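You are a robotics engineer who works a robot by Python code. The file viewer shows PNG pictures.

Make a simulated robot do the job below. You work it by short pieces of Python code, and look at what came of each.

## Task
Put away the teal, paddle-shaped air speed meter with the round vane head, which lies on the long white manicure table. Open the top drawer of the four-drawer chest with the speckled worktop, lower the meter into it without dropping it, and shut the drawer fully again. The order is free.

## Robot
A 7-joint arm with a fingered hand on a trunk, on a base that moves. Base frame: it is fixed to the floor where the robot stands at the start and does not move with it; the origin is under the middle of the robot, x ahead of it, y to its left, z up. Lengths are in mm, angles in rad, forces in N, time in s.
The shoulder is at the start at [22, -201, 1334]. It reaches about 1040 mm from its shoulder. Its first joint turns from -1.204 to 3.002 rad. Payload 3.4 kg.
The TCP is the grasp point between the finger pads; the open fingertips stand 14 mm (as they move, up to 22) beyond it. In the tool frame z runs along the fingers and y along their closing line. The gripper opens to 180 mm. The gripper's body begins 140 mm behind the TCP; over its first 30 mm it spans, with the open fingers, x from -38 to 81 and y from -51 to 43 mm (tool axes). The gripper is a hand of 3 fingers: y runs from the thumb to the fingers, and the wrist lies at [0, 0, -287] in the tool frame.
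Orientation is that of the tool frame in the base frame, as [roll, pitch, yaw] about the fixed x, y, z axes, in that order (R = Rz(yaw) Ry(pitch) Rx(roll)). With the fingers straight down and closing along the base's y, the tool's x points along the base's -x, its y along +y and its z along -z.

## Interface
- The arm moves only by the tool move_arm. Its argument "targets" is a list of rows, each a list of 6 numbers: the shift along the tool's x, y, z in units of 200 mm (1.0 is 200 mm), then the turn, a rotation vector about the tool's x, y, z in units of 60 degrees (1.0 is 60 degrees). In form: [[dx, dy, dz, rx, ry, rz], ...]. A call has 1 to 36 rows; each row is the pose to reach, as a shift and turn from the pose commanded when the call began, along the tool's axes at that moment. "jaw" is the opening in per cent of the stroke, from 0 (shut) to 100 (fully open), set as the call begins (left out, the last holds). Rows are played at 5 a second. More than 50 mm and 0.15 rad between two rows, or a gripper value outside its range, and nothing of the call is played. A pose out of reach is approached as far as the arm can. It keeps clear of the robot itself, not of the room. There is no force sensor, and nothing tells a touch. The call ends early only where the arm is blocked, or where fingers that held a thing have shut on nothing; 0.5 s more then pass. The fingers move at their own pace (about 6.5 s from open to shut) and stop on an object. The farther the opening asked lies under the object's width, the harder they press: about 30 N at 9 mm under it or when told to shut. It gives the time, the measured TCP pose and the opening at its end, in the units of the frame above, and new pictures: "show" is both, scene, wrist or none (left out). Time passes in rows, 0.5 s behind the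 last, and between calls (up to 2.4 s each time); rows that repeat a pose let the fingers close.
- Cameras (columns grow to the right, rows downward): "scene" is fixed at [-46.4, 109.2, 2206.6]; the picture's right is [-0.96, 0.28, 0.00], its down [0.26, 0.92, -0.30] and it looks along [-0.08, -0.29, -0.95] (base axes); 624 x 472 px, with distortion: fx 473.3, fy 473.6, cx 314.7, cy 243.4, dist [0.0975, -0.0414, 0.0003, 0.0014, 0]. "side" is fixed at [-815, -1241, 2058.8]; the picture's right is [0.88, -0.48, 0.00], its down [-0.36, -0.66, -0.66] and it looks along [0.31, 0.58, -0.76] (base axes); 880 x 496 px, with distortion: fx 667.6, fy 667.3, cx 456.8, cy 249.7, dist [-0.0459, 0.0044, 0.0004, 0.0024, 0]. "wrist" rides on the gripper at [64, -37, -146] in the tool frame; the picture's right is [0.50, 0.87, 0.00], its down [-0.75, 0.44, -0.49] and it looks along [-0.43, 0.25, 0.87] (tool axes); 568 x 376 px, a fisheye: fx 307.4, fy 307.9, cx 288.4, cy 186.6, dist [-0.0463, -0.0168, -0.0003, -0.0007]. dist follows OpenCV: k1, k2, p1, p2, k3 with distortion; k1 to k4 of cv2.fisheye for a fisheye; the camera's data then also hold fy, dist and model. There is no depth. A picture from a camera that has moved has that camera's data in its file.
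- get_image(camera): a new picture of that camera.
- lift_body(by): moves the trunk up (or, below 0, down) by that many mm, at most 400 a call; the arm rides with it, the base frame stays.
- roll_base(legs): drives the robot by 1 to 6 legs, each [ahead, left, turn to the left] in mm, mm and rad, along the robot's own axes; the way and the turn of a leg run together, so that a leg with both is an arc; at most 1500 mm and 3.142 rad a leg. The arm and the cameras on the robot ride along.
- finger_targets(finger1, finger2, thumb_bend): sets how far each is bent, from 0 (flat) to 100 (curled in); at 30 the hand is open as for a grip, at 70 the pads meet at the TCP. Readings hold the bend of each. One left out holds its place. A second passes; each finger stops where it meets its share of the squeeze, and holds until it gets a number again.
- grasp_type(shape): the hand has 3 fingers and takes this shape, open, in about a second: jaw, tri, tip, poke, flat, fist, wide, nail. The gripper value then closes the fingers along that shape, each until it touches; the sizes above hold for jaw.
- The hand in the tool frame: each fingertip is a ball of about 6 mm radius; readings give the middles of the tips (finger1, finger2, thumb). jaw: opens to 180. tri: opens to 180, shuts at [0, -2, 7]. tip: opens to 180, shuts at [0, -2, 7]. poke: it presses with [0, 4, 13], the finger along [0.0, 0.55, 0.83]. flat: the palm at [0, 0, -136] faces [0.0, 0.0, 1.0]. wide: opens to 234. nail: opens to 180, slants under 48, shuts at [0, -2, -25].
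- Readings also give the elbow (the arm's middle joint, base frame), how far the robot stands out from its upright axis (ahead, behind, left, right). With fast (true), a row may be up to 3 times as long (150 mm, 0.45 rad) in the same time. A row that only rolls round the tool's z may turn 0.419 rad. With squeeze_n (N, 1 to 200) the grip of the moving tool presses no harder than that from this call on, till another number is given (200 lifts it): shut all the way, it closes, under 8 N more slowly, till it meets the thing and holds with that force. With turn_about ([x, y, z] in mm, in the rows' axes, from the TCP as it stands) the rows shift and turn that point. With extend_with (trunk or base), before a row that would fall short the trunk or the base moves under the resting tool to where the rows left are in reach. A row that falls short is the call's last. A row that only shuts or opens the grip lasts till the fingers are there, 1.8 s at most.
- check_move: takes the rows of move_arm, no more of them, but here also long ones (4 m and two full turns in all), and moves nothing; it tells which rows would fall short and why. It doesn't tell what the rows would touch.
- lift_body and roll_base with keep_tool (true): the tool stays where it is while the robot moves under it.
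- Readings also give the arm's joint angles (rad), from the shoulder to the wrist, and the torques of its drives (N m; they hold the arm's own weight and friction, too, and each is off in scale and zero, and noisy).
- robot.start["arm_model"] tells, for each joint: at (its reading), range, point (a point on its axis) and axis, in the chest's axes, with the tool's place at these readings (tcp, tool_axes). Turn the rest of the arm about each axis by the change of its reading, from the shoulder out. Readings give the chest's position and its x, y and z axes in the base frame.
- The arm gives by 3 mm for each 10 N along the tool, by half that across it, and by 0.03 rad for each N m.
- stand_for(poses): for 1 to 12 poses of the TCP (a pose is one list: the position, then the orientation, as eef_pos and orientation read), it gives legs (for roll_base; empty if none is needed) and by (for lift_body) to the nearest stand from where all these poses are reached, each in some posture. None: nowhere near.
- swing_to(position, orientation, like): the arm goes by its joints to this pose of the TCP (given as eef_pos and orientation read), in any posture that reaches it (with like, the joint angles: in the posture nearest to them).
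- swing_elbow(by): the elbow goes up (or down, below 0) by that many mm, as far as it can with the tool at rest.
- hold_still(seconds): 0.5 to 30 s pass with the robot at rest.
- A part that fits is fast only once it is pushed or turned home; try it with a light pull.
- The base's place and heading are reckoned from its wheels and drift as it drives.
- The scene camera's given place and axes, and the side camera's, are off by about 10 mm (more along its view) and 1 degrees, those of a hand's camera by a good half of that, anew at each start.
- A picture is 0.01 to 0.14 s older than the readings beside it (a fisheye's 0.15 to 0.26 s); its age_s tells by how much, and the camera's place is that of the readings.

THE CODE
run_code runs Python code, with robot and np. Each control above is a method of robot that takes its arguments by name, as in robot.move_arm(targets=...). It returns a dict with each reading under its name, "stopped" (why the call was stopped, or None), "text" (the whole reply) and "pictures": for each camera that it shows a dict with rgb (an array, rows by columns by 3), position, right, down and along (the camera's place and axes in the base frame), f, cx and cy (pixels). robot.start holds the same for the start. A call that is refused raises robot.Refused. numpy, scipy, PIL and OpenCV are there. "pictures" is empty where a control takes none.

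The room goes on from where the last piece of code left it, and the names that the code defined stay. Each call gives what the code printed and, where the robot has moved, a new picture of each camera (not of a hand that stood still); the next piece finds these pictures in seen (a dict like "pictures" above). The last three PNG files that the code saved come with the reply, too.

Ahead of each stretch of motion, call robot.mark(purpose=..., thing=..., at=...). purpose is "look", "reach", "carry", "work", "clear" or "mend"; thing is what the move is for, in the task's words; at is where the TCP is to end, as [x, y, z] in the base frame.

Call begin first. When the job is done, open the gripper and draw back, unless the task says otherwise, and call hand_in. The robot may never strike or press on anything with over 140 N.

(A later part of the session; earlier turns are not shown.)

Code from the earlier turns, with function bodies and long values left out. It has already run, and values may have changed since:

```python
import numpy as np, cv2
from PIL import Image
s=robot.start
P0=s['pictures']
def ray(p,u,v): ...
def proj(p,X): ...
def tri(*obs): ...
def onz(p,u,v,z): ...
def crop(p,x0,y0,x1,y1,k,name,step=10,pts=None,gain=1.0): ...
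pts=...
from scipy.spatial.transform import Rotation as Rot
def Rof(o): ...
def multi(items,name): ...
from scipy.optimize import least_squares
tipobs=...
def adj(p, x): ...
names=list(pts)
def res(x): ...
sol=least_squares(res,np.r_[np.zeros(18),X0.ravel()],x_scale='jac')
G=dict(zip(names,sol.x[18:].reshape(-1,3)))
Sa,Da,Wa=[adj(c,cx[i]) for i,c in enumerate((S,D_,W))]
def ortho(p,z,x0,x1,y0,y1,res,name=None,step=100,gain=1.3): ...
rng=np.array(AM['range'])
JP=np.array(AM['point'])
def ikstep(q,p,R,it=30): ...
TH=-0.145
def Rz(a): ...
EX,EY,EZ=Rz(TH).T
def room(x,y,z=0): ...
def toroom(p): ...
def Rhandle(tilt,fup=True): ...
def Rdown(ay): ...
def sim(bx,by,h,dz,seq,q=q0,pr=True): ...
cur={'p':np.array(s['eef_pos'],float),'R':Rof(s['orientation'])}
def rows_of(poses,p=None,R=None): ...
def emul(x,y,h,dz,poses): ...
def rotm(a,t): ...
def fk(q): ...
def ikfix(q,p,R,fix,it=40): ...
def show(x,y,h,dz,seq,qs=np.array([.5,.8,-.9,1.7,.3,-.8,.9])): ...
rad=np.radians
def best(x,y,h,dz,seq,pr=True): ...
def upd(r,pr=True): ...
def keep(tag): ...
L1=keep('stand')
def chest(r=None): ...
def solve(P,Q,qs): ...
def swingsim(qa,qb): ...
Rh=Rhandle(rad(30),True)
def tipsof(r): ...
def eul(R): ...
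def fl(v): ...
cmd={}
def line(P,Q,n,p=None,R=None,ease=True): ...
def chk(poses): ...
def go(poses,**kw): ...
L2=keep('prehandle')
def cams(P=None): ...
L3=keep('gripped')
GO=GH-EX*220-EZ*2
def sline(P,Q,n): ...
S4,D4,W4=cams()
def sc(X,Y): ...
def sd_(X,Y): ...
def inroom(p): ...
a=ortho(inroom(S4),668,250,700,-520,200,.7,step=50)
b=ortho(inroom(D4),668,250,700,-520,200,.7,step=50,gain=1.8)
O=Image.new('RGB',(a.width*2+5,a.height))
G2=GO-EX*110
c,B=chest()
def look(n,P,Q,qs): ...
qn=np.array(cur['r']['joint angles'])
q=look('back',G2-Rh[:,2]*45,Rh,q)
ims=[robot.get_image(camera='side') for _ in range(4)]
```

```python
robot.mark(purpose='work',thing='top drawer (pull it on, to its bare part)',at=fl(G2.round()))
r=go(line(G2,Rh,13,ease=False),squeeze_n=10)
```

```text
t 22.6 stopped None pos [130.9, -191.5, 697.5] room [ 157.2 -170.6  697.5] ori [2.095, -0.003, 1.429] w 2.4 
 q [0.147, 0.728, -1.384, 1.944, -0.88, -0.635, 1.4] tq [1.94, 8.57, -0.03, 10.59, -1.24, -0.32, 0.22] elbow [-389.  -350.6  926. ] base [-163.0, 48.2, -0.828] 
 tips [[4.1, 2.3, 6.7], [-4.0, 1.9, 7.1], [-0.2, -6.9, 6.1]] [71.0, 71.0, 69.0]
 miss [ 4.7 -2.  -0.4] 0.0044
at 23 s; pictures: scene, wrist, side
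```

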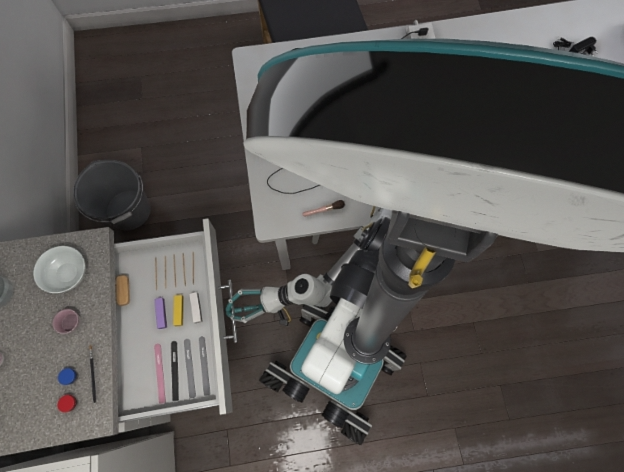

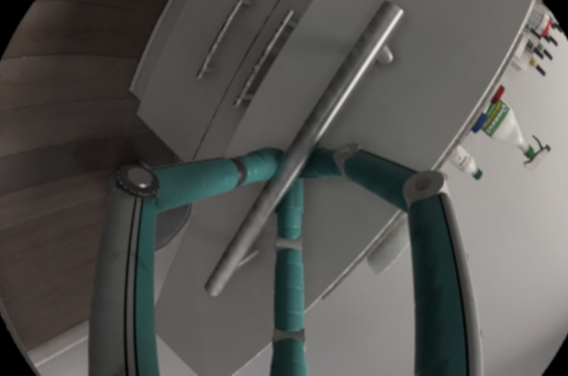

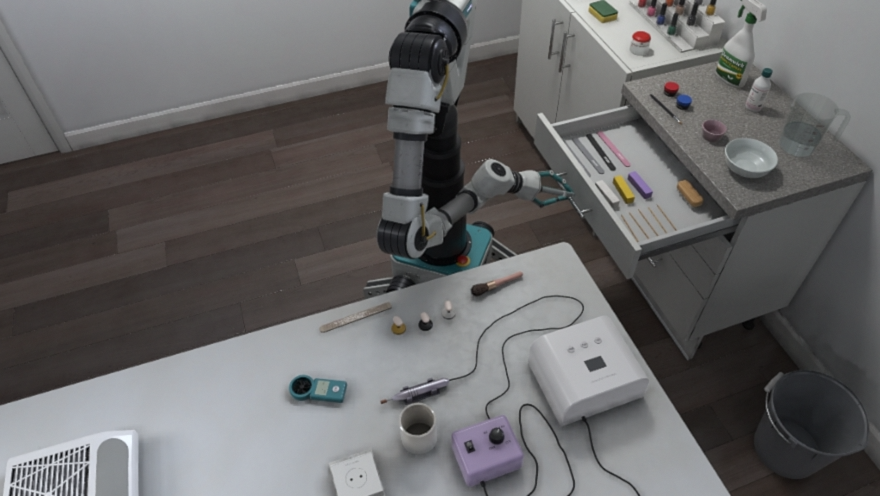

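```python
L5=keep('open325')
S5,D5,W5=cams()
a=ortho(inroom(S5),672,130,600,-520,200,.7,step=50);b=ortho(inroom(D5),672,130,600,-520,200,.7,step=50,gain=1.4)
O=Image.new('RGB',(a.width*2+5,a.height));O.paste(a,(0,0));O.paste(b,(a.width+5,0));O.save('a.png')
```

```text
at 23 s; pictures: a.png
```

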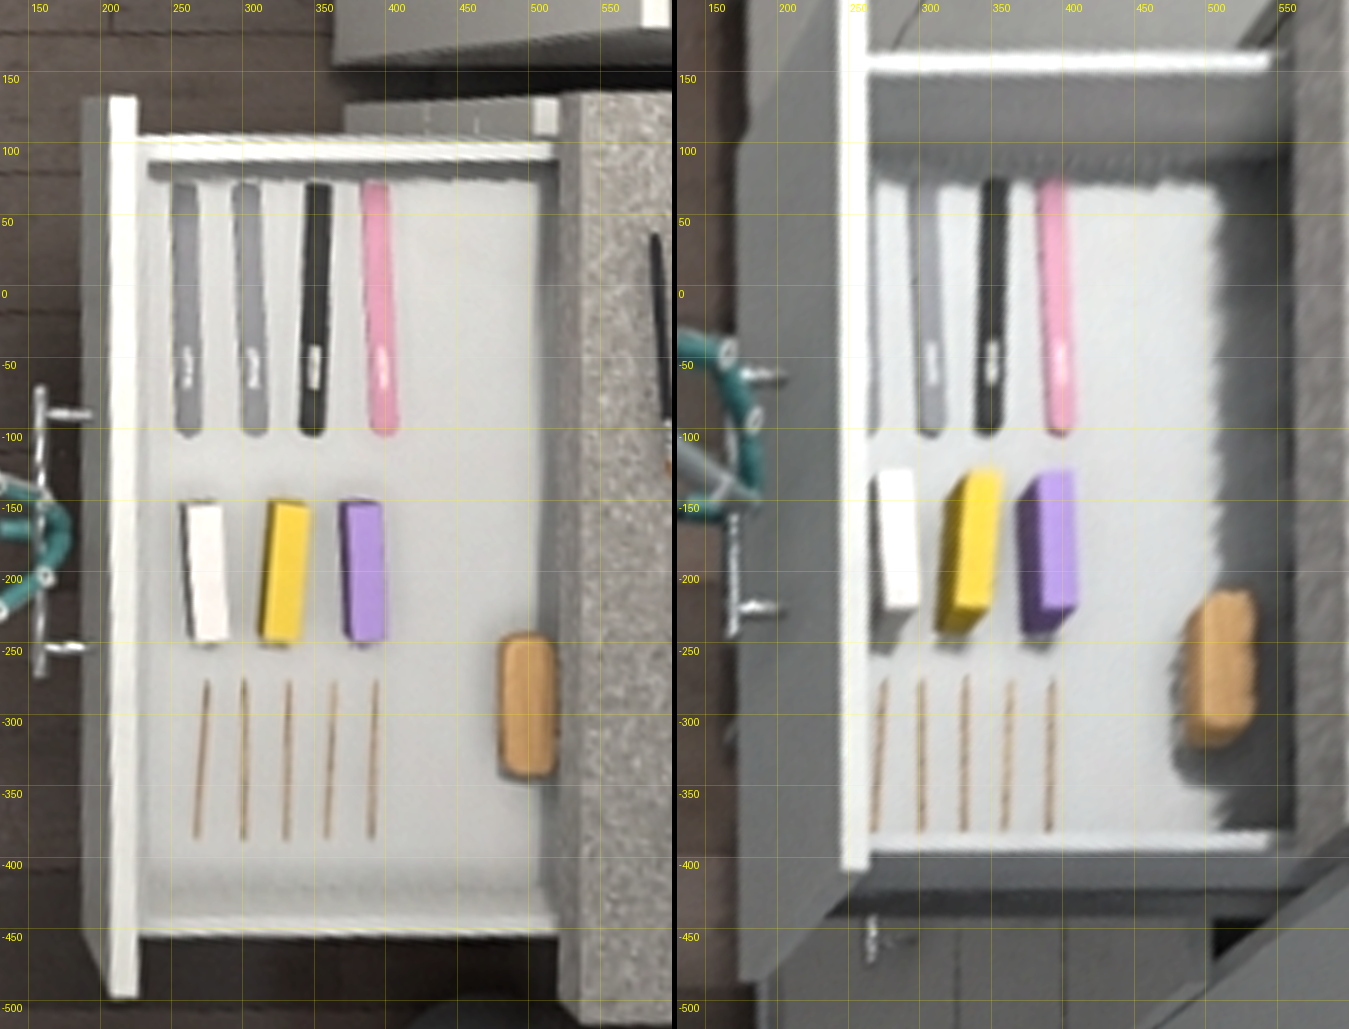

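```python
from scipy.interpolate import PchipInterpolator, CubicSpline
def Rgen(ay,tilt):
    ay,tilt=rad(ay),rad(tilt);y0=np.array([np.cos(ay),np.sin(ay),0])
    z=y0*np.cos(tilt)-EZ*np.sin(tilt);y=EZ*np.cos(tilt)+y0*np.sin(tilt)
    return np.stack([np.cross(y,z),y,z],1)
A0=np.degrees(TH)
def path(wp,n,ra=.2,rb=.2):
    # wp rows: room x,y,z, ay, tilt
    wp=np.array(wp,float);w=np.array([1,1,1,5,5])
    t=np.r_[0,np.cumsum(np.linalg.norm(np.diff(wp,axis=0)*w,axis=1))]
    f=PchipInterpolator(t,wp);tt=np.linspace(0,t[-1],600);v=f(tt);d=np.diff(v,axis=0)
    L=np.r_[0,np.cumsum(((np.linalg.norm(d[:,:3],axis=1)/50)**4+(rad(np.linalg.norm(d[:,3:],axis=1))/.15)**4)**.25)]
    u=(np.arange(n)+.5)/n;sp=np.minimum(1,np.minimum(u/ra,(1-u)/rb));u=np.cumsum(sp)/sp.sum()
    v=f(np.interp(u*L[-1],L,tt))
    return [(room(*a[:3]),Rgen(a[3],a[4])) for a in v]
def steps(poses):
    ps=[(cmd['p'],cmd['R'])]+list(poses)
    print(len(poses),'rows; max step',round(max(np.linalg.norm(a[0]-b[0]) for a,b in zip(ps,ps[1:])),1),round(max(float(Rot.from_matrix(a[1].T@b[1]).magnitude()) for a,b in zip(ps,ps[1:])),3))
def simp(poses,every=3,q=None):
    c,B=chest();q=np.array(cur['r']['joint angles']) if q is None else q
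    for i,(P,Q) in enumerate(poses):
        q,e=ikstep(q,B.T@(P-c),B.T@Q);PP=fk(q)[2]
        if i%every==0 or i==len(poses)-1:print(i,toroom(P).round(),q.round(2),'e%.3f m%.2f'%(e,min((q-rng[:,0]).min(),(rng[:,1]-q).min())),'elb',toroom(c+B@PP[3]).round(),'wr',toroom(c+B@PP[5]).round())
    return q
MG=np.array([-734.,-487.,764.]);mg=toroom(MG);print(mg)
h0=toroom(G2+EX*4)
wp=[[*h0,A0,30],[118,-172,721,A0,31],[62,-270,805,-22,50],[-70,-440,875,-50,70],[-340,-570,895,-90,82],[-580,-592,875,-116,86],[mg[0],mg[1],mg[2]+65,-121,86]]
P_m=[(room(*h0),Rh)]*4+path(wp,32,.2,.15)
steps(P_m);simp(P_m);chk(P_m)
```

```text
[-655.9 -587.9  764. ]
36 rows; max step 42.5 0.114
0 [ 156. -169.  698.] [ 0.14  0.74 -1.37  1.94 -0.89 -0.62  1.42] e0.000 m0.57 elb [-388. -351.  931.] wr [ -92. -169.  842.]
3 [ 156. -169.  698.] [ 0.14  0.74 -1.37  1.94 -0.89 -0.62  1.42] e0.000 m0.57 elb [-388. -351.  931.] wr [ -92. -169.  842.]
6 [ 130. -170.  712.] [ 0.11  0.81 -1.38  2.02 -0.91 -0.65  1.42] e0.000 m0.49 elb [-409. -360.  947.] wr [-118. -170.  858.]
9 [  87. -210.  766.] [ 0.17  0.96 -1.43  2.34 -0.58 -0.91  1.21] e0.000 m0.17 elb [-426. -397.  990.] wr [-134. -191.  948.]
12 [  46. -294.  818.] [ 0.34  1.1  -1.35  2.51 -0.08 -1.28  1.16] e0.236 m0.00 elb [-423. -442. 1045.] wr [-110. -263. 1015.]
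15 [ -16. -384.  858.] [ 0.49  1.43 -1.16  2.51  0.42 -1.29  1.29] e0.486 m0.00 elb [-467. -466. 1165.] wr [-122. -387. 1075.]
18 [ -98. -461.  879.] [ 0.57  1.73 -1.07  2.51  0.81 -1.12  1.34] e0.377 m0.00 elb [-512. -440. 1273.] wr [-170. -459. 1139.]
21 [-199. -522.  890.] [ 0.59  1.99 -1.1   2.51  1.08 -0.93  1.3 ] e0.129 m0.00 elb [-538. -390. 1354.] wr [-235. -488. 1170.]
24 [-312. -564.  895.] [ 0.61  2.18 -1.21  2.42  1.35 -0.78  1.17] e0.000 m0.09 elb [-550. -343. 1405.] wr [-320. -522. 1179.]
27 [-433. -583.  892.] [ 0.63  2.27 -1.36  2.24  1.62 -0.7   0.99] e0.000 m0.28 elb [-556. -311. 1426.] wr [-431. -554. 1178.]
30 [-558. -592.  879.] [ 0.71  2.27 -1.54  1.97  1.87 -0.7   0.76] e0.000 m0.29 elb [-571. -300. 1412.] wr [-552. -572. 1165.]
33 [-642. -589.  840.] [ 0.81  2.21 -1.73  1.75  1.98 -0.68  0.61] e0.000 m0.36 elb [-585. -306. 1378.] wr [-634. -571. 1126.]
35 [-656. -588.  829.] [ 0.84  2.19 -1.77  1.71  2.   -0.67  0.58] e0.000 m0.38 elb [-588. -309. 1369.] wr [-648. -570. 1115.]
would fall short: row 12, 13, 14, 15, 16, 17, 18, 19, 20, 21, 22, 23, 24, 25, 26, 27, 28, 29, 30, 31, 32, 33, 34, 35, 36 (row 12: joint 4 at its end (1 is at the shoulder); short by 16.0 mm and 0.052 rad; another posture of the arm reaches the last pose; with extend_with the robot looks for a place from which the rows are in reach)
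fingertips at the last pose, as now bent (base frame): [[-732.0, -491.0, 822.0], [-739.0, -487.0, 822.0], [-731.0, -481.0, 823.0]]
at 23 s; pictures: scene, wrist, side
```

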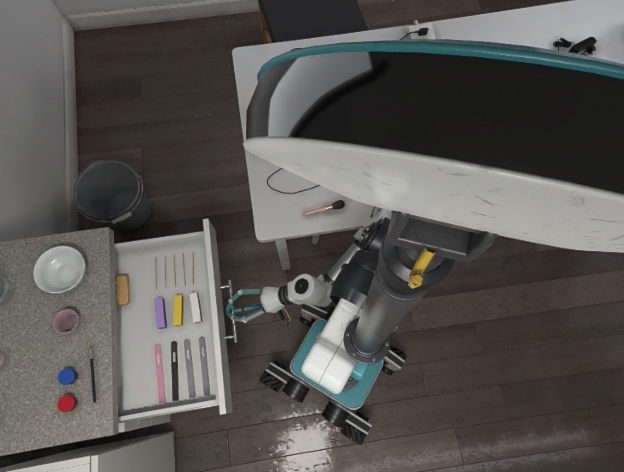

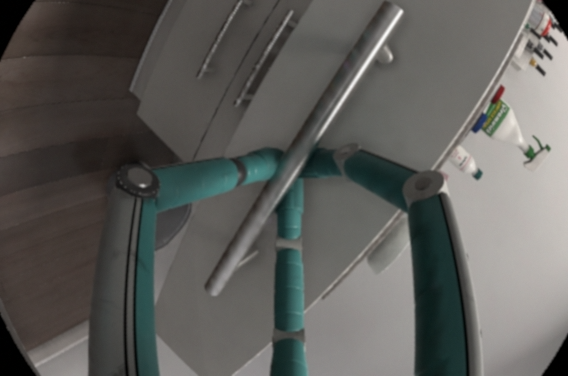

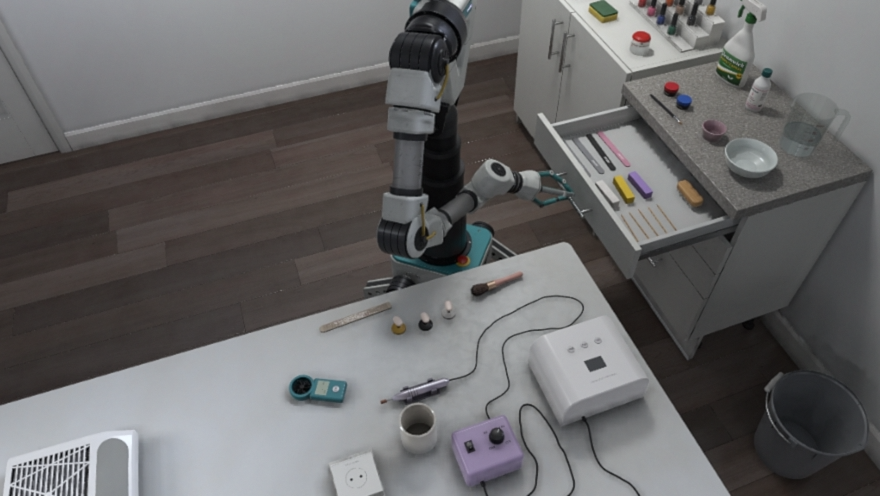

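```python
print('lamp',toroom(tri((Sa,284,110),(Da,595,363.5))[0]),toroom(tri((Sa,286,123.5),(Da,584.5,344.5))[0]))
wp=[[*h0,A0,30],[120,-173,720,A0,32],[108,-290,805,-20,54],[20,-465,875,-48,76],[-290,-570,900,-86,87],[-570,-590,878,-115,86],[mg[0],mg[1],mg[2]+65,-121,86]]
P_m=[(room(*h0),Rh)]*4+path(wp,32,.2,.15)
steps(P_m);simp(P_m,2);chk(P_m)
```

```text
lamp [-100.  -766.1  841.6] [ -99.3 -716.8  841.6]
36 rows; max step 45.0 0.117
0 [ 156. -169.  698.] [ 0.14  0.74 -1.37  1.94 -0.89 -0.62  1.42] e0.000 m0.57 elb [-388. -351.  931.] wr [ -92. -169.  842.]
2 [ 156. -169.  698.] [ 0.14  0.74 -1.37  1.94 -0.89 -0.62  1.42] e0.000 m0.57 elb [-388. -351.  931.] wr [ -92. -169.  842.]
4 [ 153. -169.  700.] [ 0.14  0.75 -1.38  1.95 -0.89 -0.63  1.42] e0.000 m0.56 elb [-390. -352.  933.] wr [ -95. -169.  844.]
6 [ 128. -171.  712.] [ 0.12  0.81 -1.39  2.04 -0.88 -0.66  1.4 ] e0.000 m0.48 elb [-408. -362.  948.] wr [-118. -171.  861.]
8 [ 114. -198.  751.] [ 0.22  0.89 -1.45  2.26 -0.57 -0.85  1.19] e0.000 m0.25 elb [-405. -394.  974.] wr [-112. -190.  927.]
10 [ 111. -258.  788.] [ 0.41  0.94 -1.42  2.45 -0.13 -1.14  1.06] e0.000 m0.06 elb [-378. -431. 1001.] wr [ -76. -231. 1004.]
12 [ 100. -326.  822.] [ 0.6   0.99 -1.3   2.51  0.31 -1.36  1.06] e0.038 m0.00 elb [-357. -465. 1039.] wr [ -39. -288. 1064.]
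14 [  72. -393.  851.] [ 0.73  1.08 -1.16  2.51  0.68 -1.47  1.1 ] e0.012 m0.00 elb [-362. -486. 1082.] wr [ -25. -347. 1115.]
16 [  31. -455.  872.] [ 0.8   1.19 -1.04  2.46  0.97 -1.52  1.14] e0.000 m0.05 elb [-386. -494. 1123.] wr [ -29. -409. 1149.]
18 [ -34. -499.  884.] [ 0.8   1.36 -0.97  2.43  1.16 -1.49  1.2 ] e0.000 m0.08 elb [-434. -486. 1171.] wr [ -67. -461. 1167.]
20 [-114. -531.  892.] [ 0.76  1.6  -0.95  2.41  1.31 -1.35  1.19] e0.000 m0.10 elb [-492. -458. 1237.] wr [-131. -503. 1178.]
22 [-199. -554.  898.] [ 0.74  1.84 -1.01  2.38  1.44 -1.18  1.14] e0.000 m0.13 elb [-533. -414. 1306.] wr [-207. -535. 1184.]
24 [-287. -570.  900.] [ 0.74  2.04 -1.14  2.34  1.53 -1.03  1.07] e0.000 m0.18 elb [-557. -366. 1357.] wr [-290. -555. 1187.]
26 [-374. -579.  898.] [ 0.76  2.18 -1.29  2.27  1.6  -0.91  1.  ] e0.000 m0.25 elb [-570. -325. 1387.] wr [-375. -563. 1185.]
28 [-462. -586.  892.] [ 0.79  2.26 -1.43  2.15  1.68 -0.83  0.91] e0.000 m0.31 elb [-579. -298. 1399.] wr [-460. -568. 1178.]
30 [-551. -590.  881.] [ 0.83  2.28 -1.56  1.99  1.79 -0.79  0.8 ] e0.000 m0.28 elb [-587. -284. 1395.] wr [-546. -571. 1167.]
32 [-621. -589.  854.] [ 0.89  2.25 -1.7   1.82  1.87 -0.75  0.68] e0.000 m0.32 elb [-596. -287. 1375.] wr [-614. -571. 1140.]
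34 [-652. -588.  832.] [ 0.94  2.21 -1.79  1.73  1.9  -0.73  0.62] e0.000 m0.35 elb [-599. -294. 1358.] wr [-644. -570. 1118.]
35 [-656. -588.  829.] [ 0.95  2.21 -1.8   1.72  1.91 -0.73  0.62] e0.000 m0.36 elb [-600. -294. 1356.] wr [-648. -570. 1115.]
every row is in reach
fingertips at the last pose, as now bent (base frame): [[-732.0, -491.0, 822.0], [-739.0, -487.0, 822.0], [-731.0, -481.0, 823.0]]
at 23 s; pictures: scene, wrist, side
```

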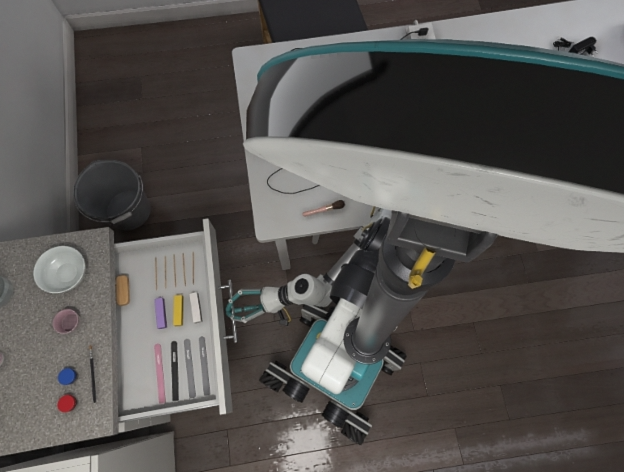

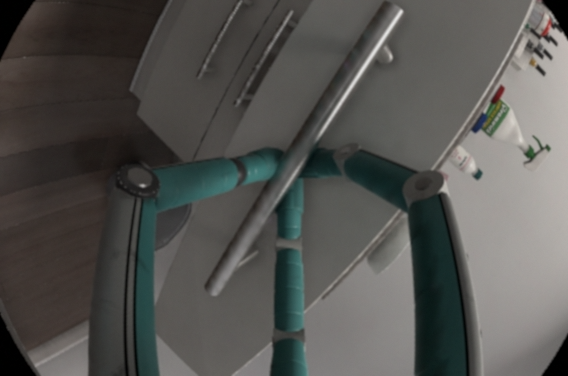

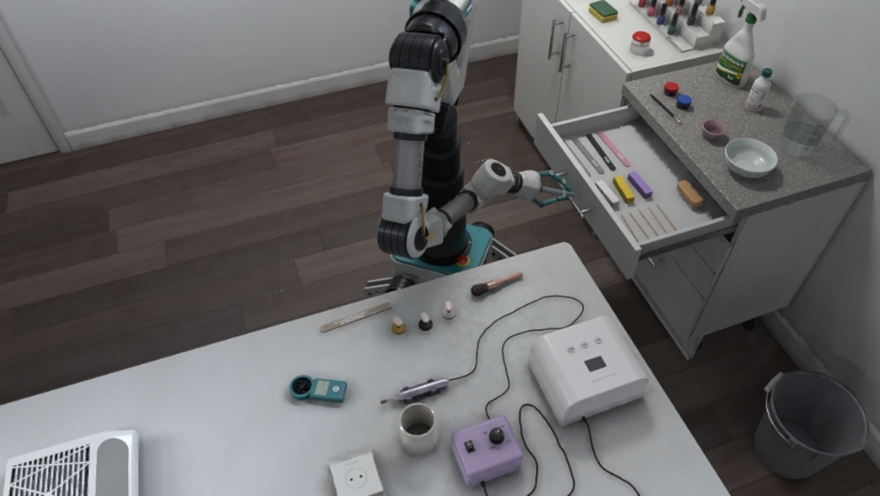

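```python
robot.mark(purpose='clear',thing='handle of the top drawer',at=fl(room(*h0).round()))
go([(room(*h0),Rh)],jaw=18)
wp=[[*h0,A0,30],[120,-173,720,A0,32],[118,-310,803,-20,52],[40,-490,878,-48,74],[-290,-585,900,-86,87],[-570,-590,878,-115,86],[mg[0],mg[1],mg[2]+65,-121,86]]
P_m=path(wp,34,.2,.2);steps(P_m)
c_=robot.check_move(targets=rows_of(P_m,cmd['p'],cmd['R']))['text'];print(c_)
if c_.startswith('every'):
    robot.mark(purpose='reach',thing='teal air speed meter',at=fl(MG.round()))
    go(P_m,jaw=58)
```

```text
t 24.1 stopped None pos [128.5, -190.9, 699.5] room [ 154.7 -170.3  699.5] ori [2.096, -0.001, 1.428] w 33.1 
 q [0.147, 0.73, -1.386, 1.95, -0.873, -0.639, 1.395] tq [4.76, 4.94, 0.77, 9.59, -0.91, -0.04, 0.17] elbow [-387.  -353.2  930.1] base [-163.2, 48.0, -0.828] 
 tips [[20.1, 10.5, 6.6], [-20.1, 10.4, 7.6], [-0.1, -22.6, 7.3]] [63.0, 63.0, 63.0]
 miss [-1.7 -0.9  1.6] 0.0029
34 rows; max step 44.2 0.119
every row is in reach
fingertips at the last pose, as now bent (base frame): [[-723.0, -507.0, 823.0], [-757.0, -486.0, 823.0], [-722.0, -468.0, 820.0]]
t 32.2 stopped None pos [-732.8, -488.0, 830.1] room [-654.6 -588.8  830.1] ori [3.071, -0.003, -0.535] w 104.2 
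 q [0.993, 2.251, -1.799, 1.777, 1.826, -0.754, 0.672] tq [-4.88, 13.31, 5.83, -1.52, -1.0, -0.08, 0.25] elbow [-614.3 -281.9 1352.8] base [-163.0, 48.1, -0.828] 
 tips [[49.7, 29.1, 7.1], [-49.7, 28.8, 7.1], [-0.3, -57.6, 6.3]] [47.0, 47.0, 47.0]
 miss [ 1.2 -1.   1.1] 0.0068
at 32 s; pictures: scene, wrist, side
```

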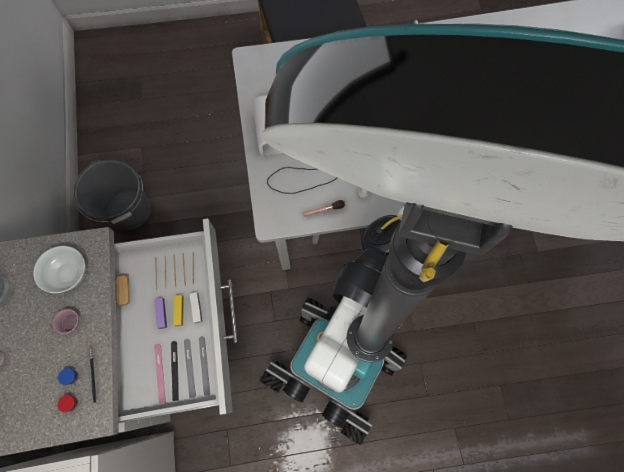

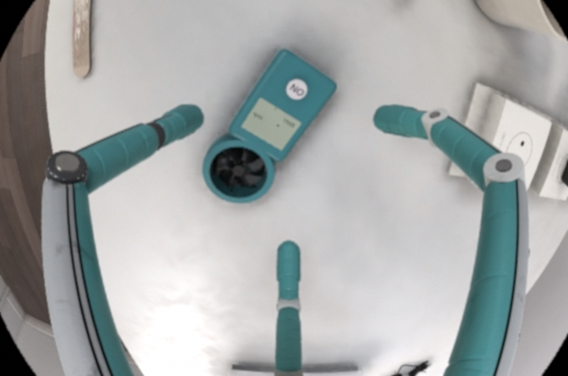

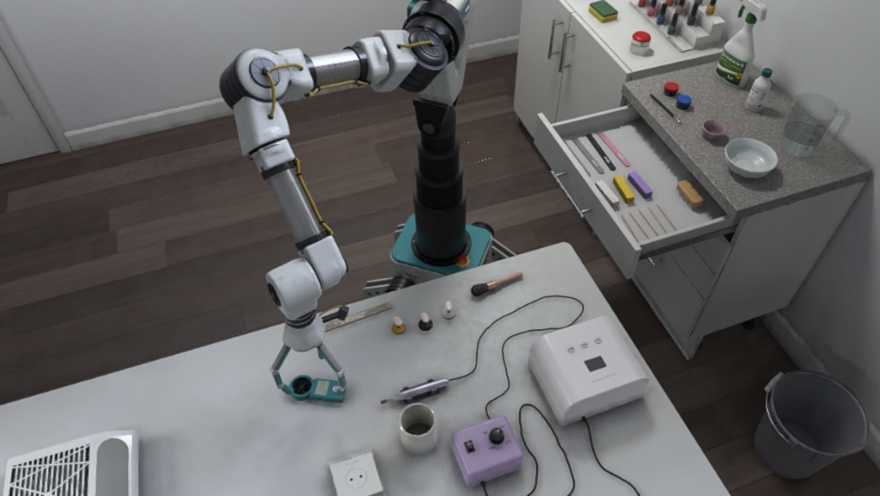

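```python
L6=keep('overmeter')
S6,D6,W6=cams()
PT=list(tipsof(cur['r']))+[G[k] for k in('mbtn','mvane','mdisp','fileB','sock')]
crop(W6,50,20,430,290,4,'a.png',pts=proj(W6,PT))
crop(D6,260,340,360,415,11,'b.png',pts=proj(D6,PT),gain=1.2)
print(proj(W6,PT).round(1),proj(D6,PT).round(1))
crop(L1['pics']['wrist'],200,20,420,280,4,'c.png')
```

```text
[[385.7 114.3]
 [289.3 246.2]
 [191.7 115. ]
 [294.7  79.1]
 [238.2 164.8]
 [269.5 113.8]
 [ 81.5  69.3]
 [516.9 142.3]] [[336.3 391.8]
 [288.5 389.9]
 [319.6 356. ]
 [335.3 388.3]
 [301.3 385.1]
 [321.7 387.5]
 [319.3 329.4]
 [355.8 477.3]]
at 32 s; pictures: a.png, b.png, c.png
```

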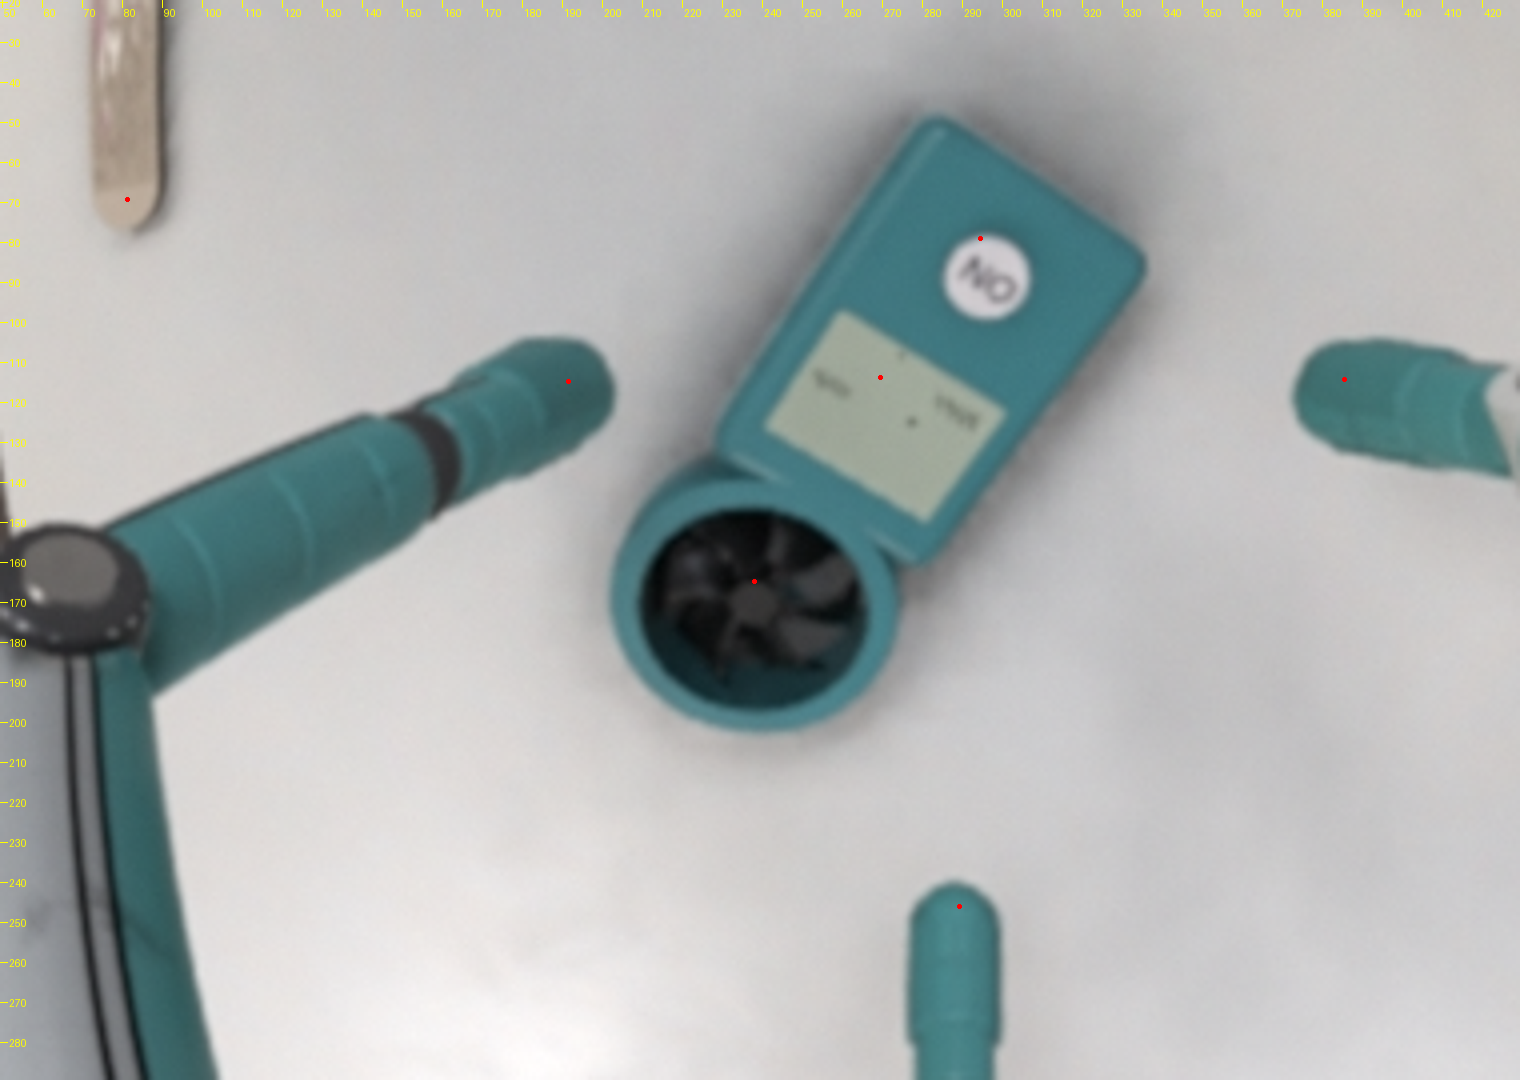

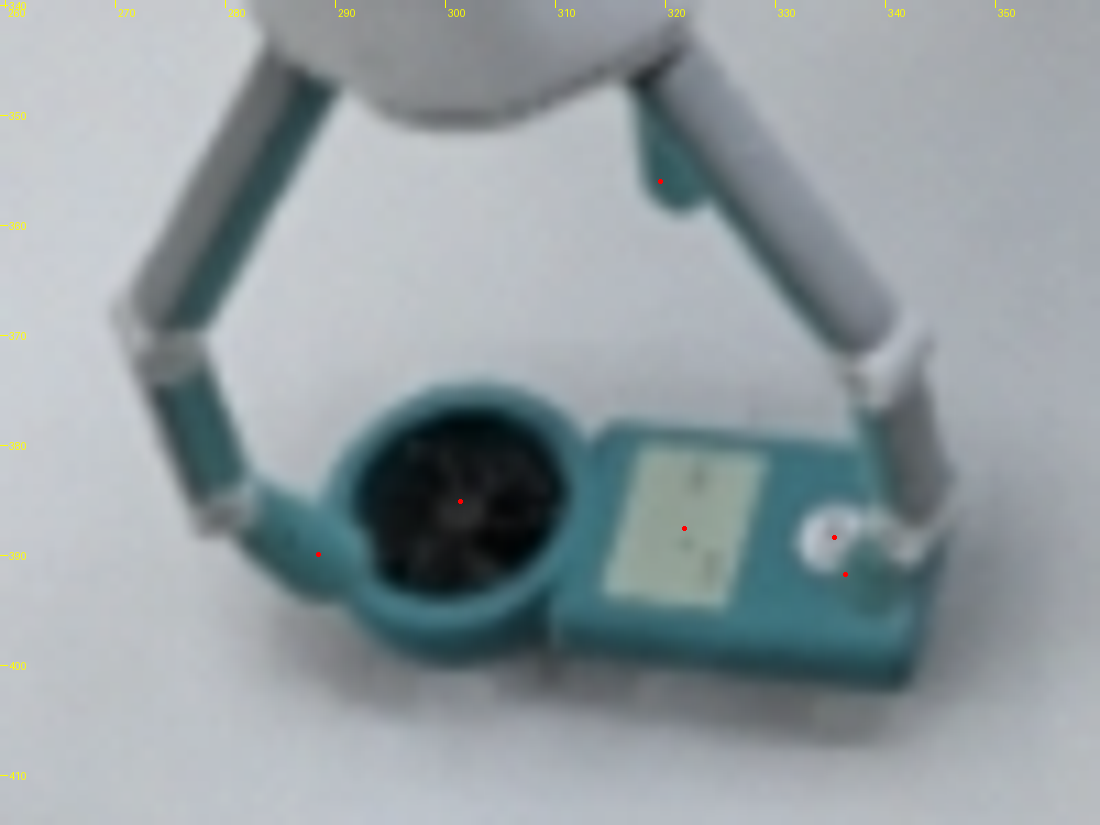

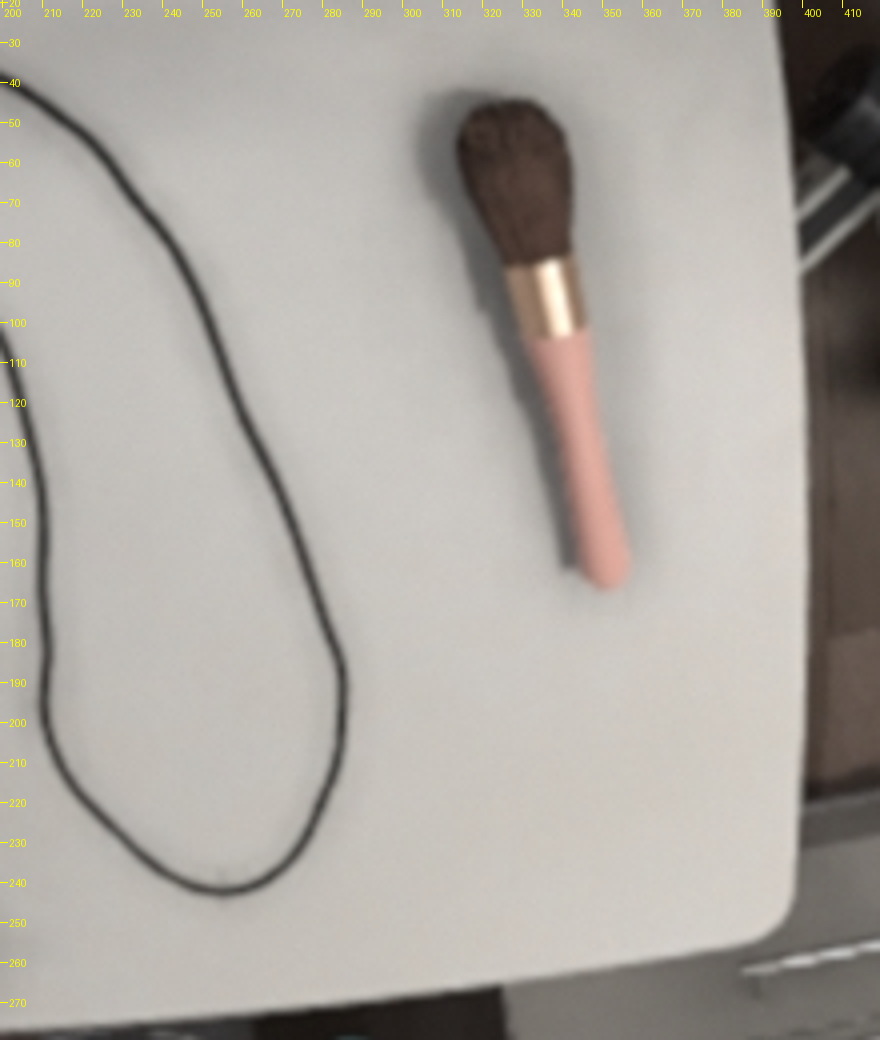

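```python
obs=[]  # (log, cam index, point name or tip index, uv, sigma)
L0=dict(pics=P0,r=s,tag='start');CN=['scene','side','wrist']
for n,v in pts.items():
    for i in range(3):
        if v[i]:obs.append((L0,i,n,v[i],.5))
def tipo(L,i,l,sg):
    for k,uv in enumerate(l):
        if uv:obs.append((L,i,k,uv,sg))
for i in range(3):tipo(L0,i,tipobs[i],.6 if i<2 else 2)
tipo(L1,1,[(472.7,232),(545,250.3),(489.2,290.8)],.6)
tipo(L2,1,[None,None,(646.3,169.8)],.6);tipo(L2,0,[(134.3,332.7),(133.3,316.7),(145.7,325.5)],.6)
tipo(L2,2,[(333.3,144.5),(288.5,209.5),(243.7,142.5)],2)
tipo(L6,1,[(339,392.3),(289.8,391),(321.5,355.7)],.6);tipo(L6,2,[(385,117.7),(288,250),(191.3,116.7)],2)
for n,uv,sg in [('mbtn',(296.2,88.5),.6),('mvane',(238,172.5),1),('mdisp',(271,124.3),.6),('fileB',(81,77.3),1)]:obs.append((L6,2,n,uv,sg))
for n,uv,sg in [('h1A',(223,238.5),1),('h1B',(358,19),1),('pB',(355,56),1.5)]:obs.append((L2,2,n,uv,sg))
for n,uv,sg in [('h1A',(208.5,290),1.5),('h1B',(390,2),2),('pB',(381,55),2)]:obs.append((L3,2,n,uv,sg))
for n,uv in [('h4A',(384.8,262.3)),('h4B',(437.5,251.5)),('h3A',(392.5,286.3)),('h3B',(448.3,273.3)),('h2A',(403,315.3)),('h2B',(461.5,299.7)),('h1A',(412,349))]:obs.append((L1,2,n,uv,.6))
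obs+=[(L1,2,'fer',(336.5,94),1),(L0,1,'fer',(490.7,285),.6)]
names2=names+['fer'];X1=np.vstack([sol.x[18:].reshape(-1,3),[-270,-410,760]])
def mv(p,b):
    q=dict(p);M=Rz(b[2]);c0=np.array([-163,48,0.])
    q['position']=M@(np.array(p['position'])-c0)+c0+[b[0],b[1],0]
    for k in('right','down','along'):q[k]=M@np.array(p[k])
    return q
def mvp(X,b):c0=np.array([-163,48,0.]);return (X-c0)@Rz(b[2]).T+c0+[b[0],b[1],0]
def res2(x):
    G=dict(zip(names2,x[21:].reshape(-1,3)));b=x[18:21];r=[];cache={}
    for L,i,n,uv,sg in obs:
        key=(L['tag'],i)
        if key not in cache:
            c=adj(L['pics'][CN[i]],x[6*i:6*i+6]);t=tipsof(L['r'])
            if L is not L0:
                t=mvp(t,b)
                if i==2:c=mv(c,b)
            cache[key]=(proj(c,x[21:].reshape(-1,3)),proj(c,t))
        a,t=cache[key];r+=list(((t[n] if isinstance(n,int) else a[names2.index(n)])-uv)/sg)
    for i in range(3):
        f=1 if i<2 else .5;r+=list(x[6*i:6*i+3]/(np.array([6,6,10])*f))+list(x[6*i+3:6*i+6]/(0.011*f))
    r+=list(b/[6,6,.012])
    for k in '1234': r.append((G[f'h{k}A'][2]-G[f'h{k}B'][2])/.5)
    for k in '234':
        for e in 'AB': r+=list((G[f'h{k}{e}'][:2]-G[f'h1{e}'][:2])/.7)
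    r+=[(G['wtA'][2]-G['wtB'][2])/.5,(G['fileA'][2]-G['fileB'][2])/.5,(G['pA'][2]-G['h1A'][2])/.5,(G['pB'][2]-G['h1A'][2])/.5]
    return np.array(r)
sol2=least_squares(res2,np.r_[sol.x[:18],0,0,0,X1.ravel()],x_scale='jac')
print(sol2.cost,len(sol2.fun));cx2=sol2.x[:18].reshape(3,6);bo=sol2.x[18:21];print(cx2.round(4),bo)
bi=np.r_[-(Rz(-bo[2])@[bo[0],bo[1],0])[:2],-bo[2]]
G2_=dict(zip(names2,mvp(sol2.x[21:].reshape(-1,3),bi)))
sd=np.sqrt(np.diag(np.linalg.inv(sol2.jac.T@sol2.jac)))[21:].reshape(-1,3)
for n,e in zip(names2,sd):
    if n[:2] not in('h2','h3','h4'):print(n,G2_[n].round(1),toroom(G2_[n]),e.round(1))
def cams(P=None):
    P=P or seen;return mv(adj(P['scene'],cx2[0]),bi),mv(adj(P['side'],cx2[1]),bi),adj(P['wrist'],cx2[2])
S6,D6,W6=cams()
ortho(W6,G2_['mdisp'][2],-830,-630,-570,-390,.2,'a.png',step=20,gain=1.1)
```

```text
56.624696597515054 249
[[-1.5378e+00  6.0860e+00  2.0345e+00 -3.6000e-03  1.1900e-02  1.3500e-02]
 [ 6.2174e+00  3.9820e-01  7.4045e+00 -8.1000e-03  3.0000e-04  1.0000e-04]
 [ 5.8200e-01  1.3320e+00  2.8237e+00  6.4000e-03  4.3000e-03  7.0000e-04]] [-0.29750309 -0.33241567  0.00415535]
h1A [ 431.  -335.5  698.8] [ 475.  -269.7  698.8] [0.8 0.7 0.6]
h1B [ 460.1 -137.   698.8] [475.1 -69.1 698.8] [0.9 0.7 0.7]
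wtA [ 410.9 -532.4  795.4] [ 483.5 -467.5  795.4] [1.  0.8 1.4]
wtB [499.7  56.2 795.1] [486.4 127.8 795.1] [1.2 1.3 1.4]
btip [ 519.  -192.5  803.9] [ 541.4 -115.5  803.9] [1.4 1.2 1.8]
bend [530.  -37.6 803.8] [529.9  39.4 803.8] [1.3 1.3 1.7]
pA [ 467.7 -323.8  698.7] [ 509.6 -252.8  698.7] [1.  0.9 0.8]
pB [ 492.1 -164.1  698.8] [510.6 -91.3 698.8] [1.1 0.8 0.7]
mbtn [-703.4 -496.4  771.3] [-624.3 -592.8  771.3] [1.  2.2 1.9]
mvane [-764.7 -453.8  770.9] [-691.1 -559.5  770.9] [1.2 2.3 1.8]
mdisp [-728.7 -479.2  769.4] [-651.8 -579.5  769.4] [1.1 2.2 1.9]
bit [-624.4 -571.2  766.5] [-535.3 -655.4  766.5] [1.3 2.2 2.3]
fileA [-498.6 -339.4  753.7] [-444.3 -407.9  753.7] [1.2 2.1 1.7]
fileB [-677.1 -325.5  753.7] [-623.  -419.9  753.7] [1.  2.3 1.7]
sw [-524.8 -764.6  812.9] [-408.8 -832.4  812.9] [1.4 2.  2.2]
cup [-592.8 -675.1  837.4] [-489.  -753.7  837.4] [1.4 2.1 2.2]
sock [-743.3 -703.3  782.7] [-633.9 -803.3  782.7] [1.5 2.3 2.4]
fer [-262.6 -410.6  761.4] [-200.5 -444.3  761.4] [1.6 2.  3.8]
at 32 s; pictures: a.png
```

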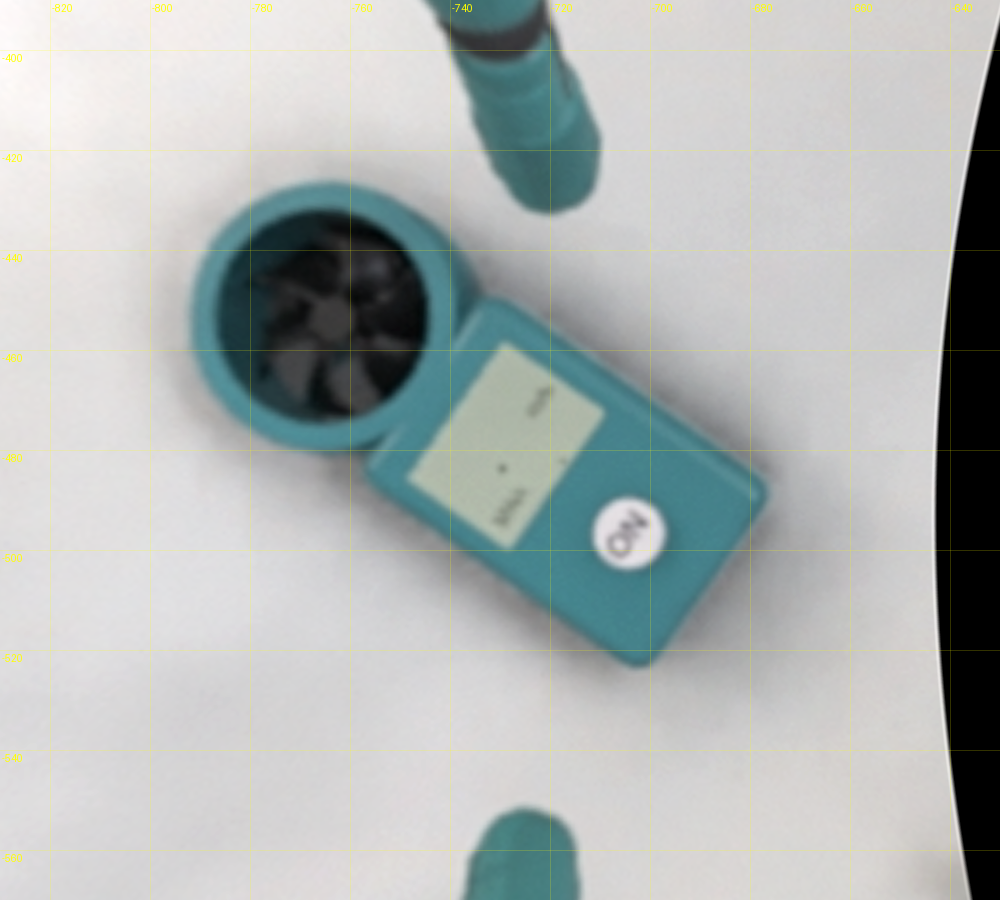

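```python
MG=np.array([-739.6,-485.2,767.2]);Rm=Rgen(-121,86)
robot.mark(purpose='reach',thing='teal air speed meter',at=fl(MG.round()))
r=go(sline(MG,Rm,8),show='wrist');Ldown=dict(pics=r['pictures'],r=r,tag='down')
if r['stopped'] is None and abs(cur['p'][2]-MG[2])<5:
    r=go([(MG,Rm)],jaw=0,squeeze_n=20)
```

```text
t 34.3 stopped None pos [-740.5, -486.1, 768.2] room [-662.5 -588.   768.2] ori [3.073, -0.005, -0.535] w 104.2 
 q [1.033, 2.143, -1.953, 1.698, 1.817, -0.628, 0.67] tq [-3.71, 12.04, 4.1, -1.89, -0.64, -0.15, 0.14] elbow [-607.6 -310.5 1326.1] base [-163.0, 48.1, -0.828] 
 tips [[49.7, 29.1, 7.1], [-49.7, 28.8, 7.1], [-0.3, -57.6, 6.3]] [47.0, 47.0, 47.0]
 miss [-0.9 -0.9  1. ] 0.0079
t 39.9 stopped None pos [-740.5, -485.8, 767.8] room [-662.5 -587.7  767.8] ori [3.073, -0.003, -0.535] w 50.1 
 q [1.033, 2.143, -1.953, 1.698, 1.817, -0.628, 0.67] tq [-3.98, 12.23, 4.18, -1.91, -0.78, 0.07, 0.26] elbow [-607.6 -310.5 1326.1] base [-163.0, 48.1, -0.828] 
 tips [[-1.7, 7.4, 4.9], [-10.0, 4.8, 4.2], [-0.2, -51.0, 6.2]] [71.0, 69.0, 50.0]
 miss [-0.9 -0.6  0.6] 0.0069
at 40 s; pictures: scene, wrist, side
```

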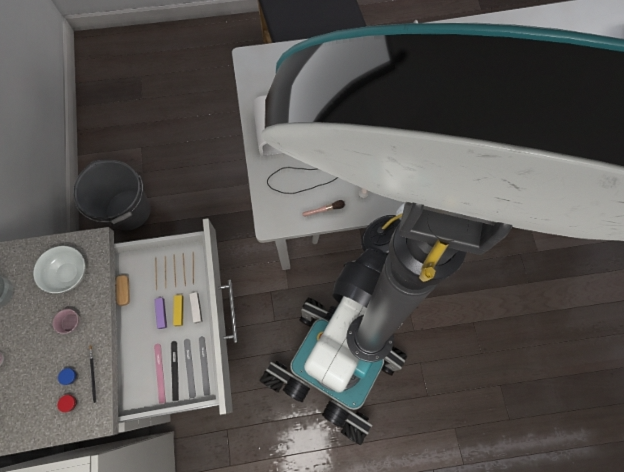

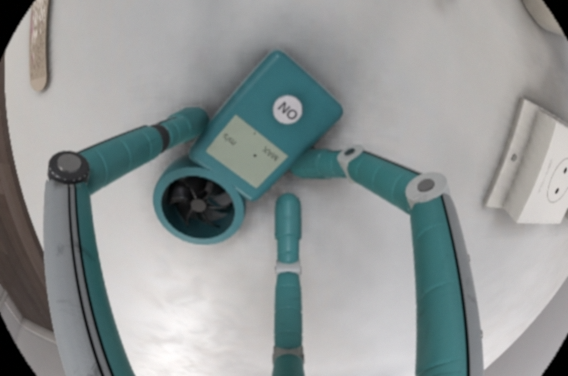

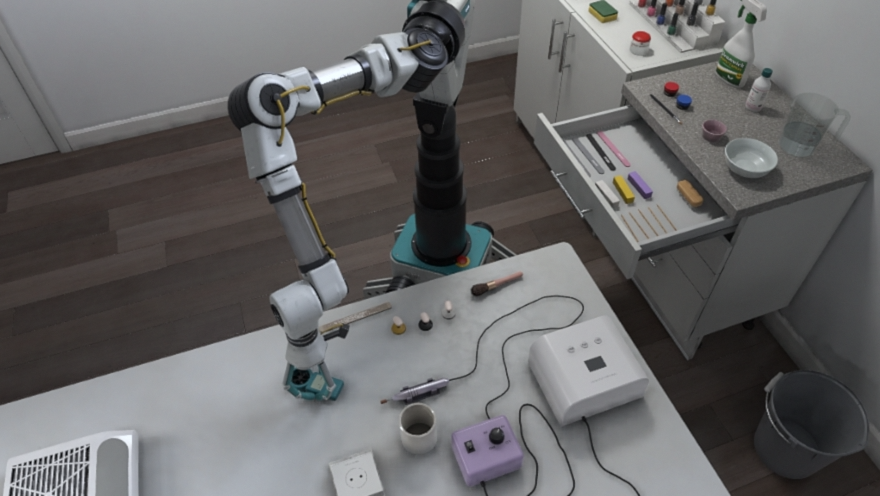

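```python
L7=keep('grasped')
S7,D7,W7=cams()
crop(W7,130,30,400,280,4,'a.png',pts=proj(W7,tipsof(cur['r'])))
Wd=adj(Ldown['pics']['wrist'],cx2[2])
crop(Wd,130,30,420,280,4,'b.png',pts=proj(Wd,list(tipsof(Ldown['r']))+[G2_[k] for k in('mbtn','mvane','mdisp')]))
crop(D7,260,340,360,415,10,'c.png',pts=proj(D7,tipsof(cur['r'])),gain=1.2)
```

```text
at 40 s; pictures: a.png, b.png, c.png
```

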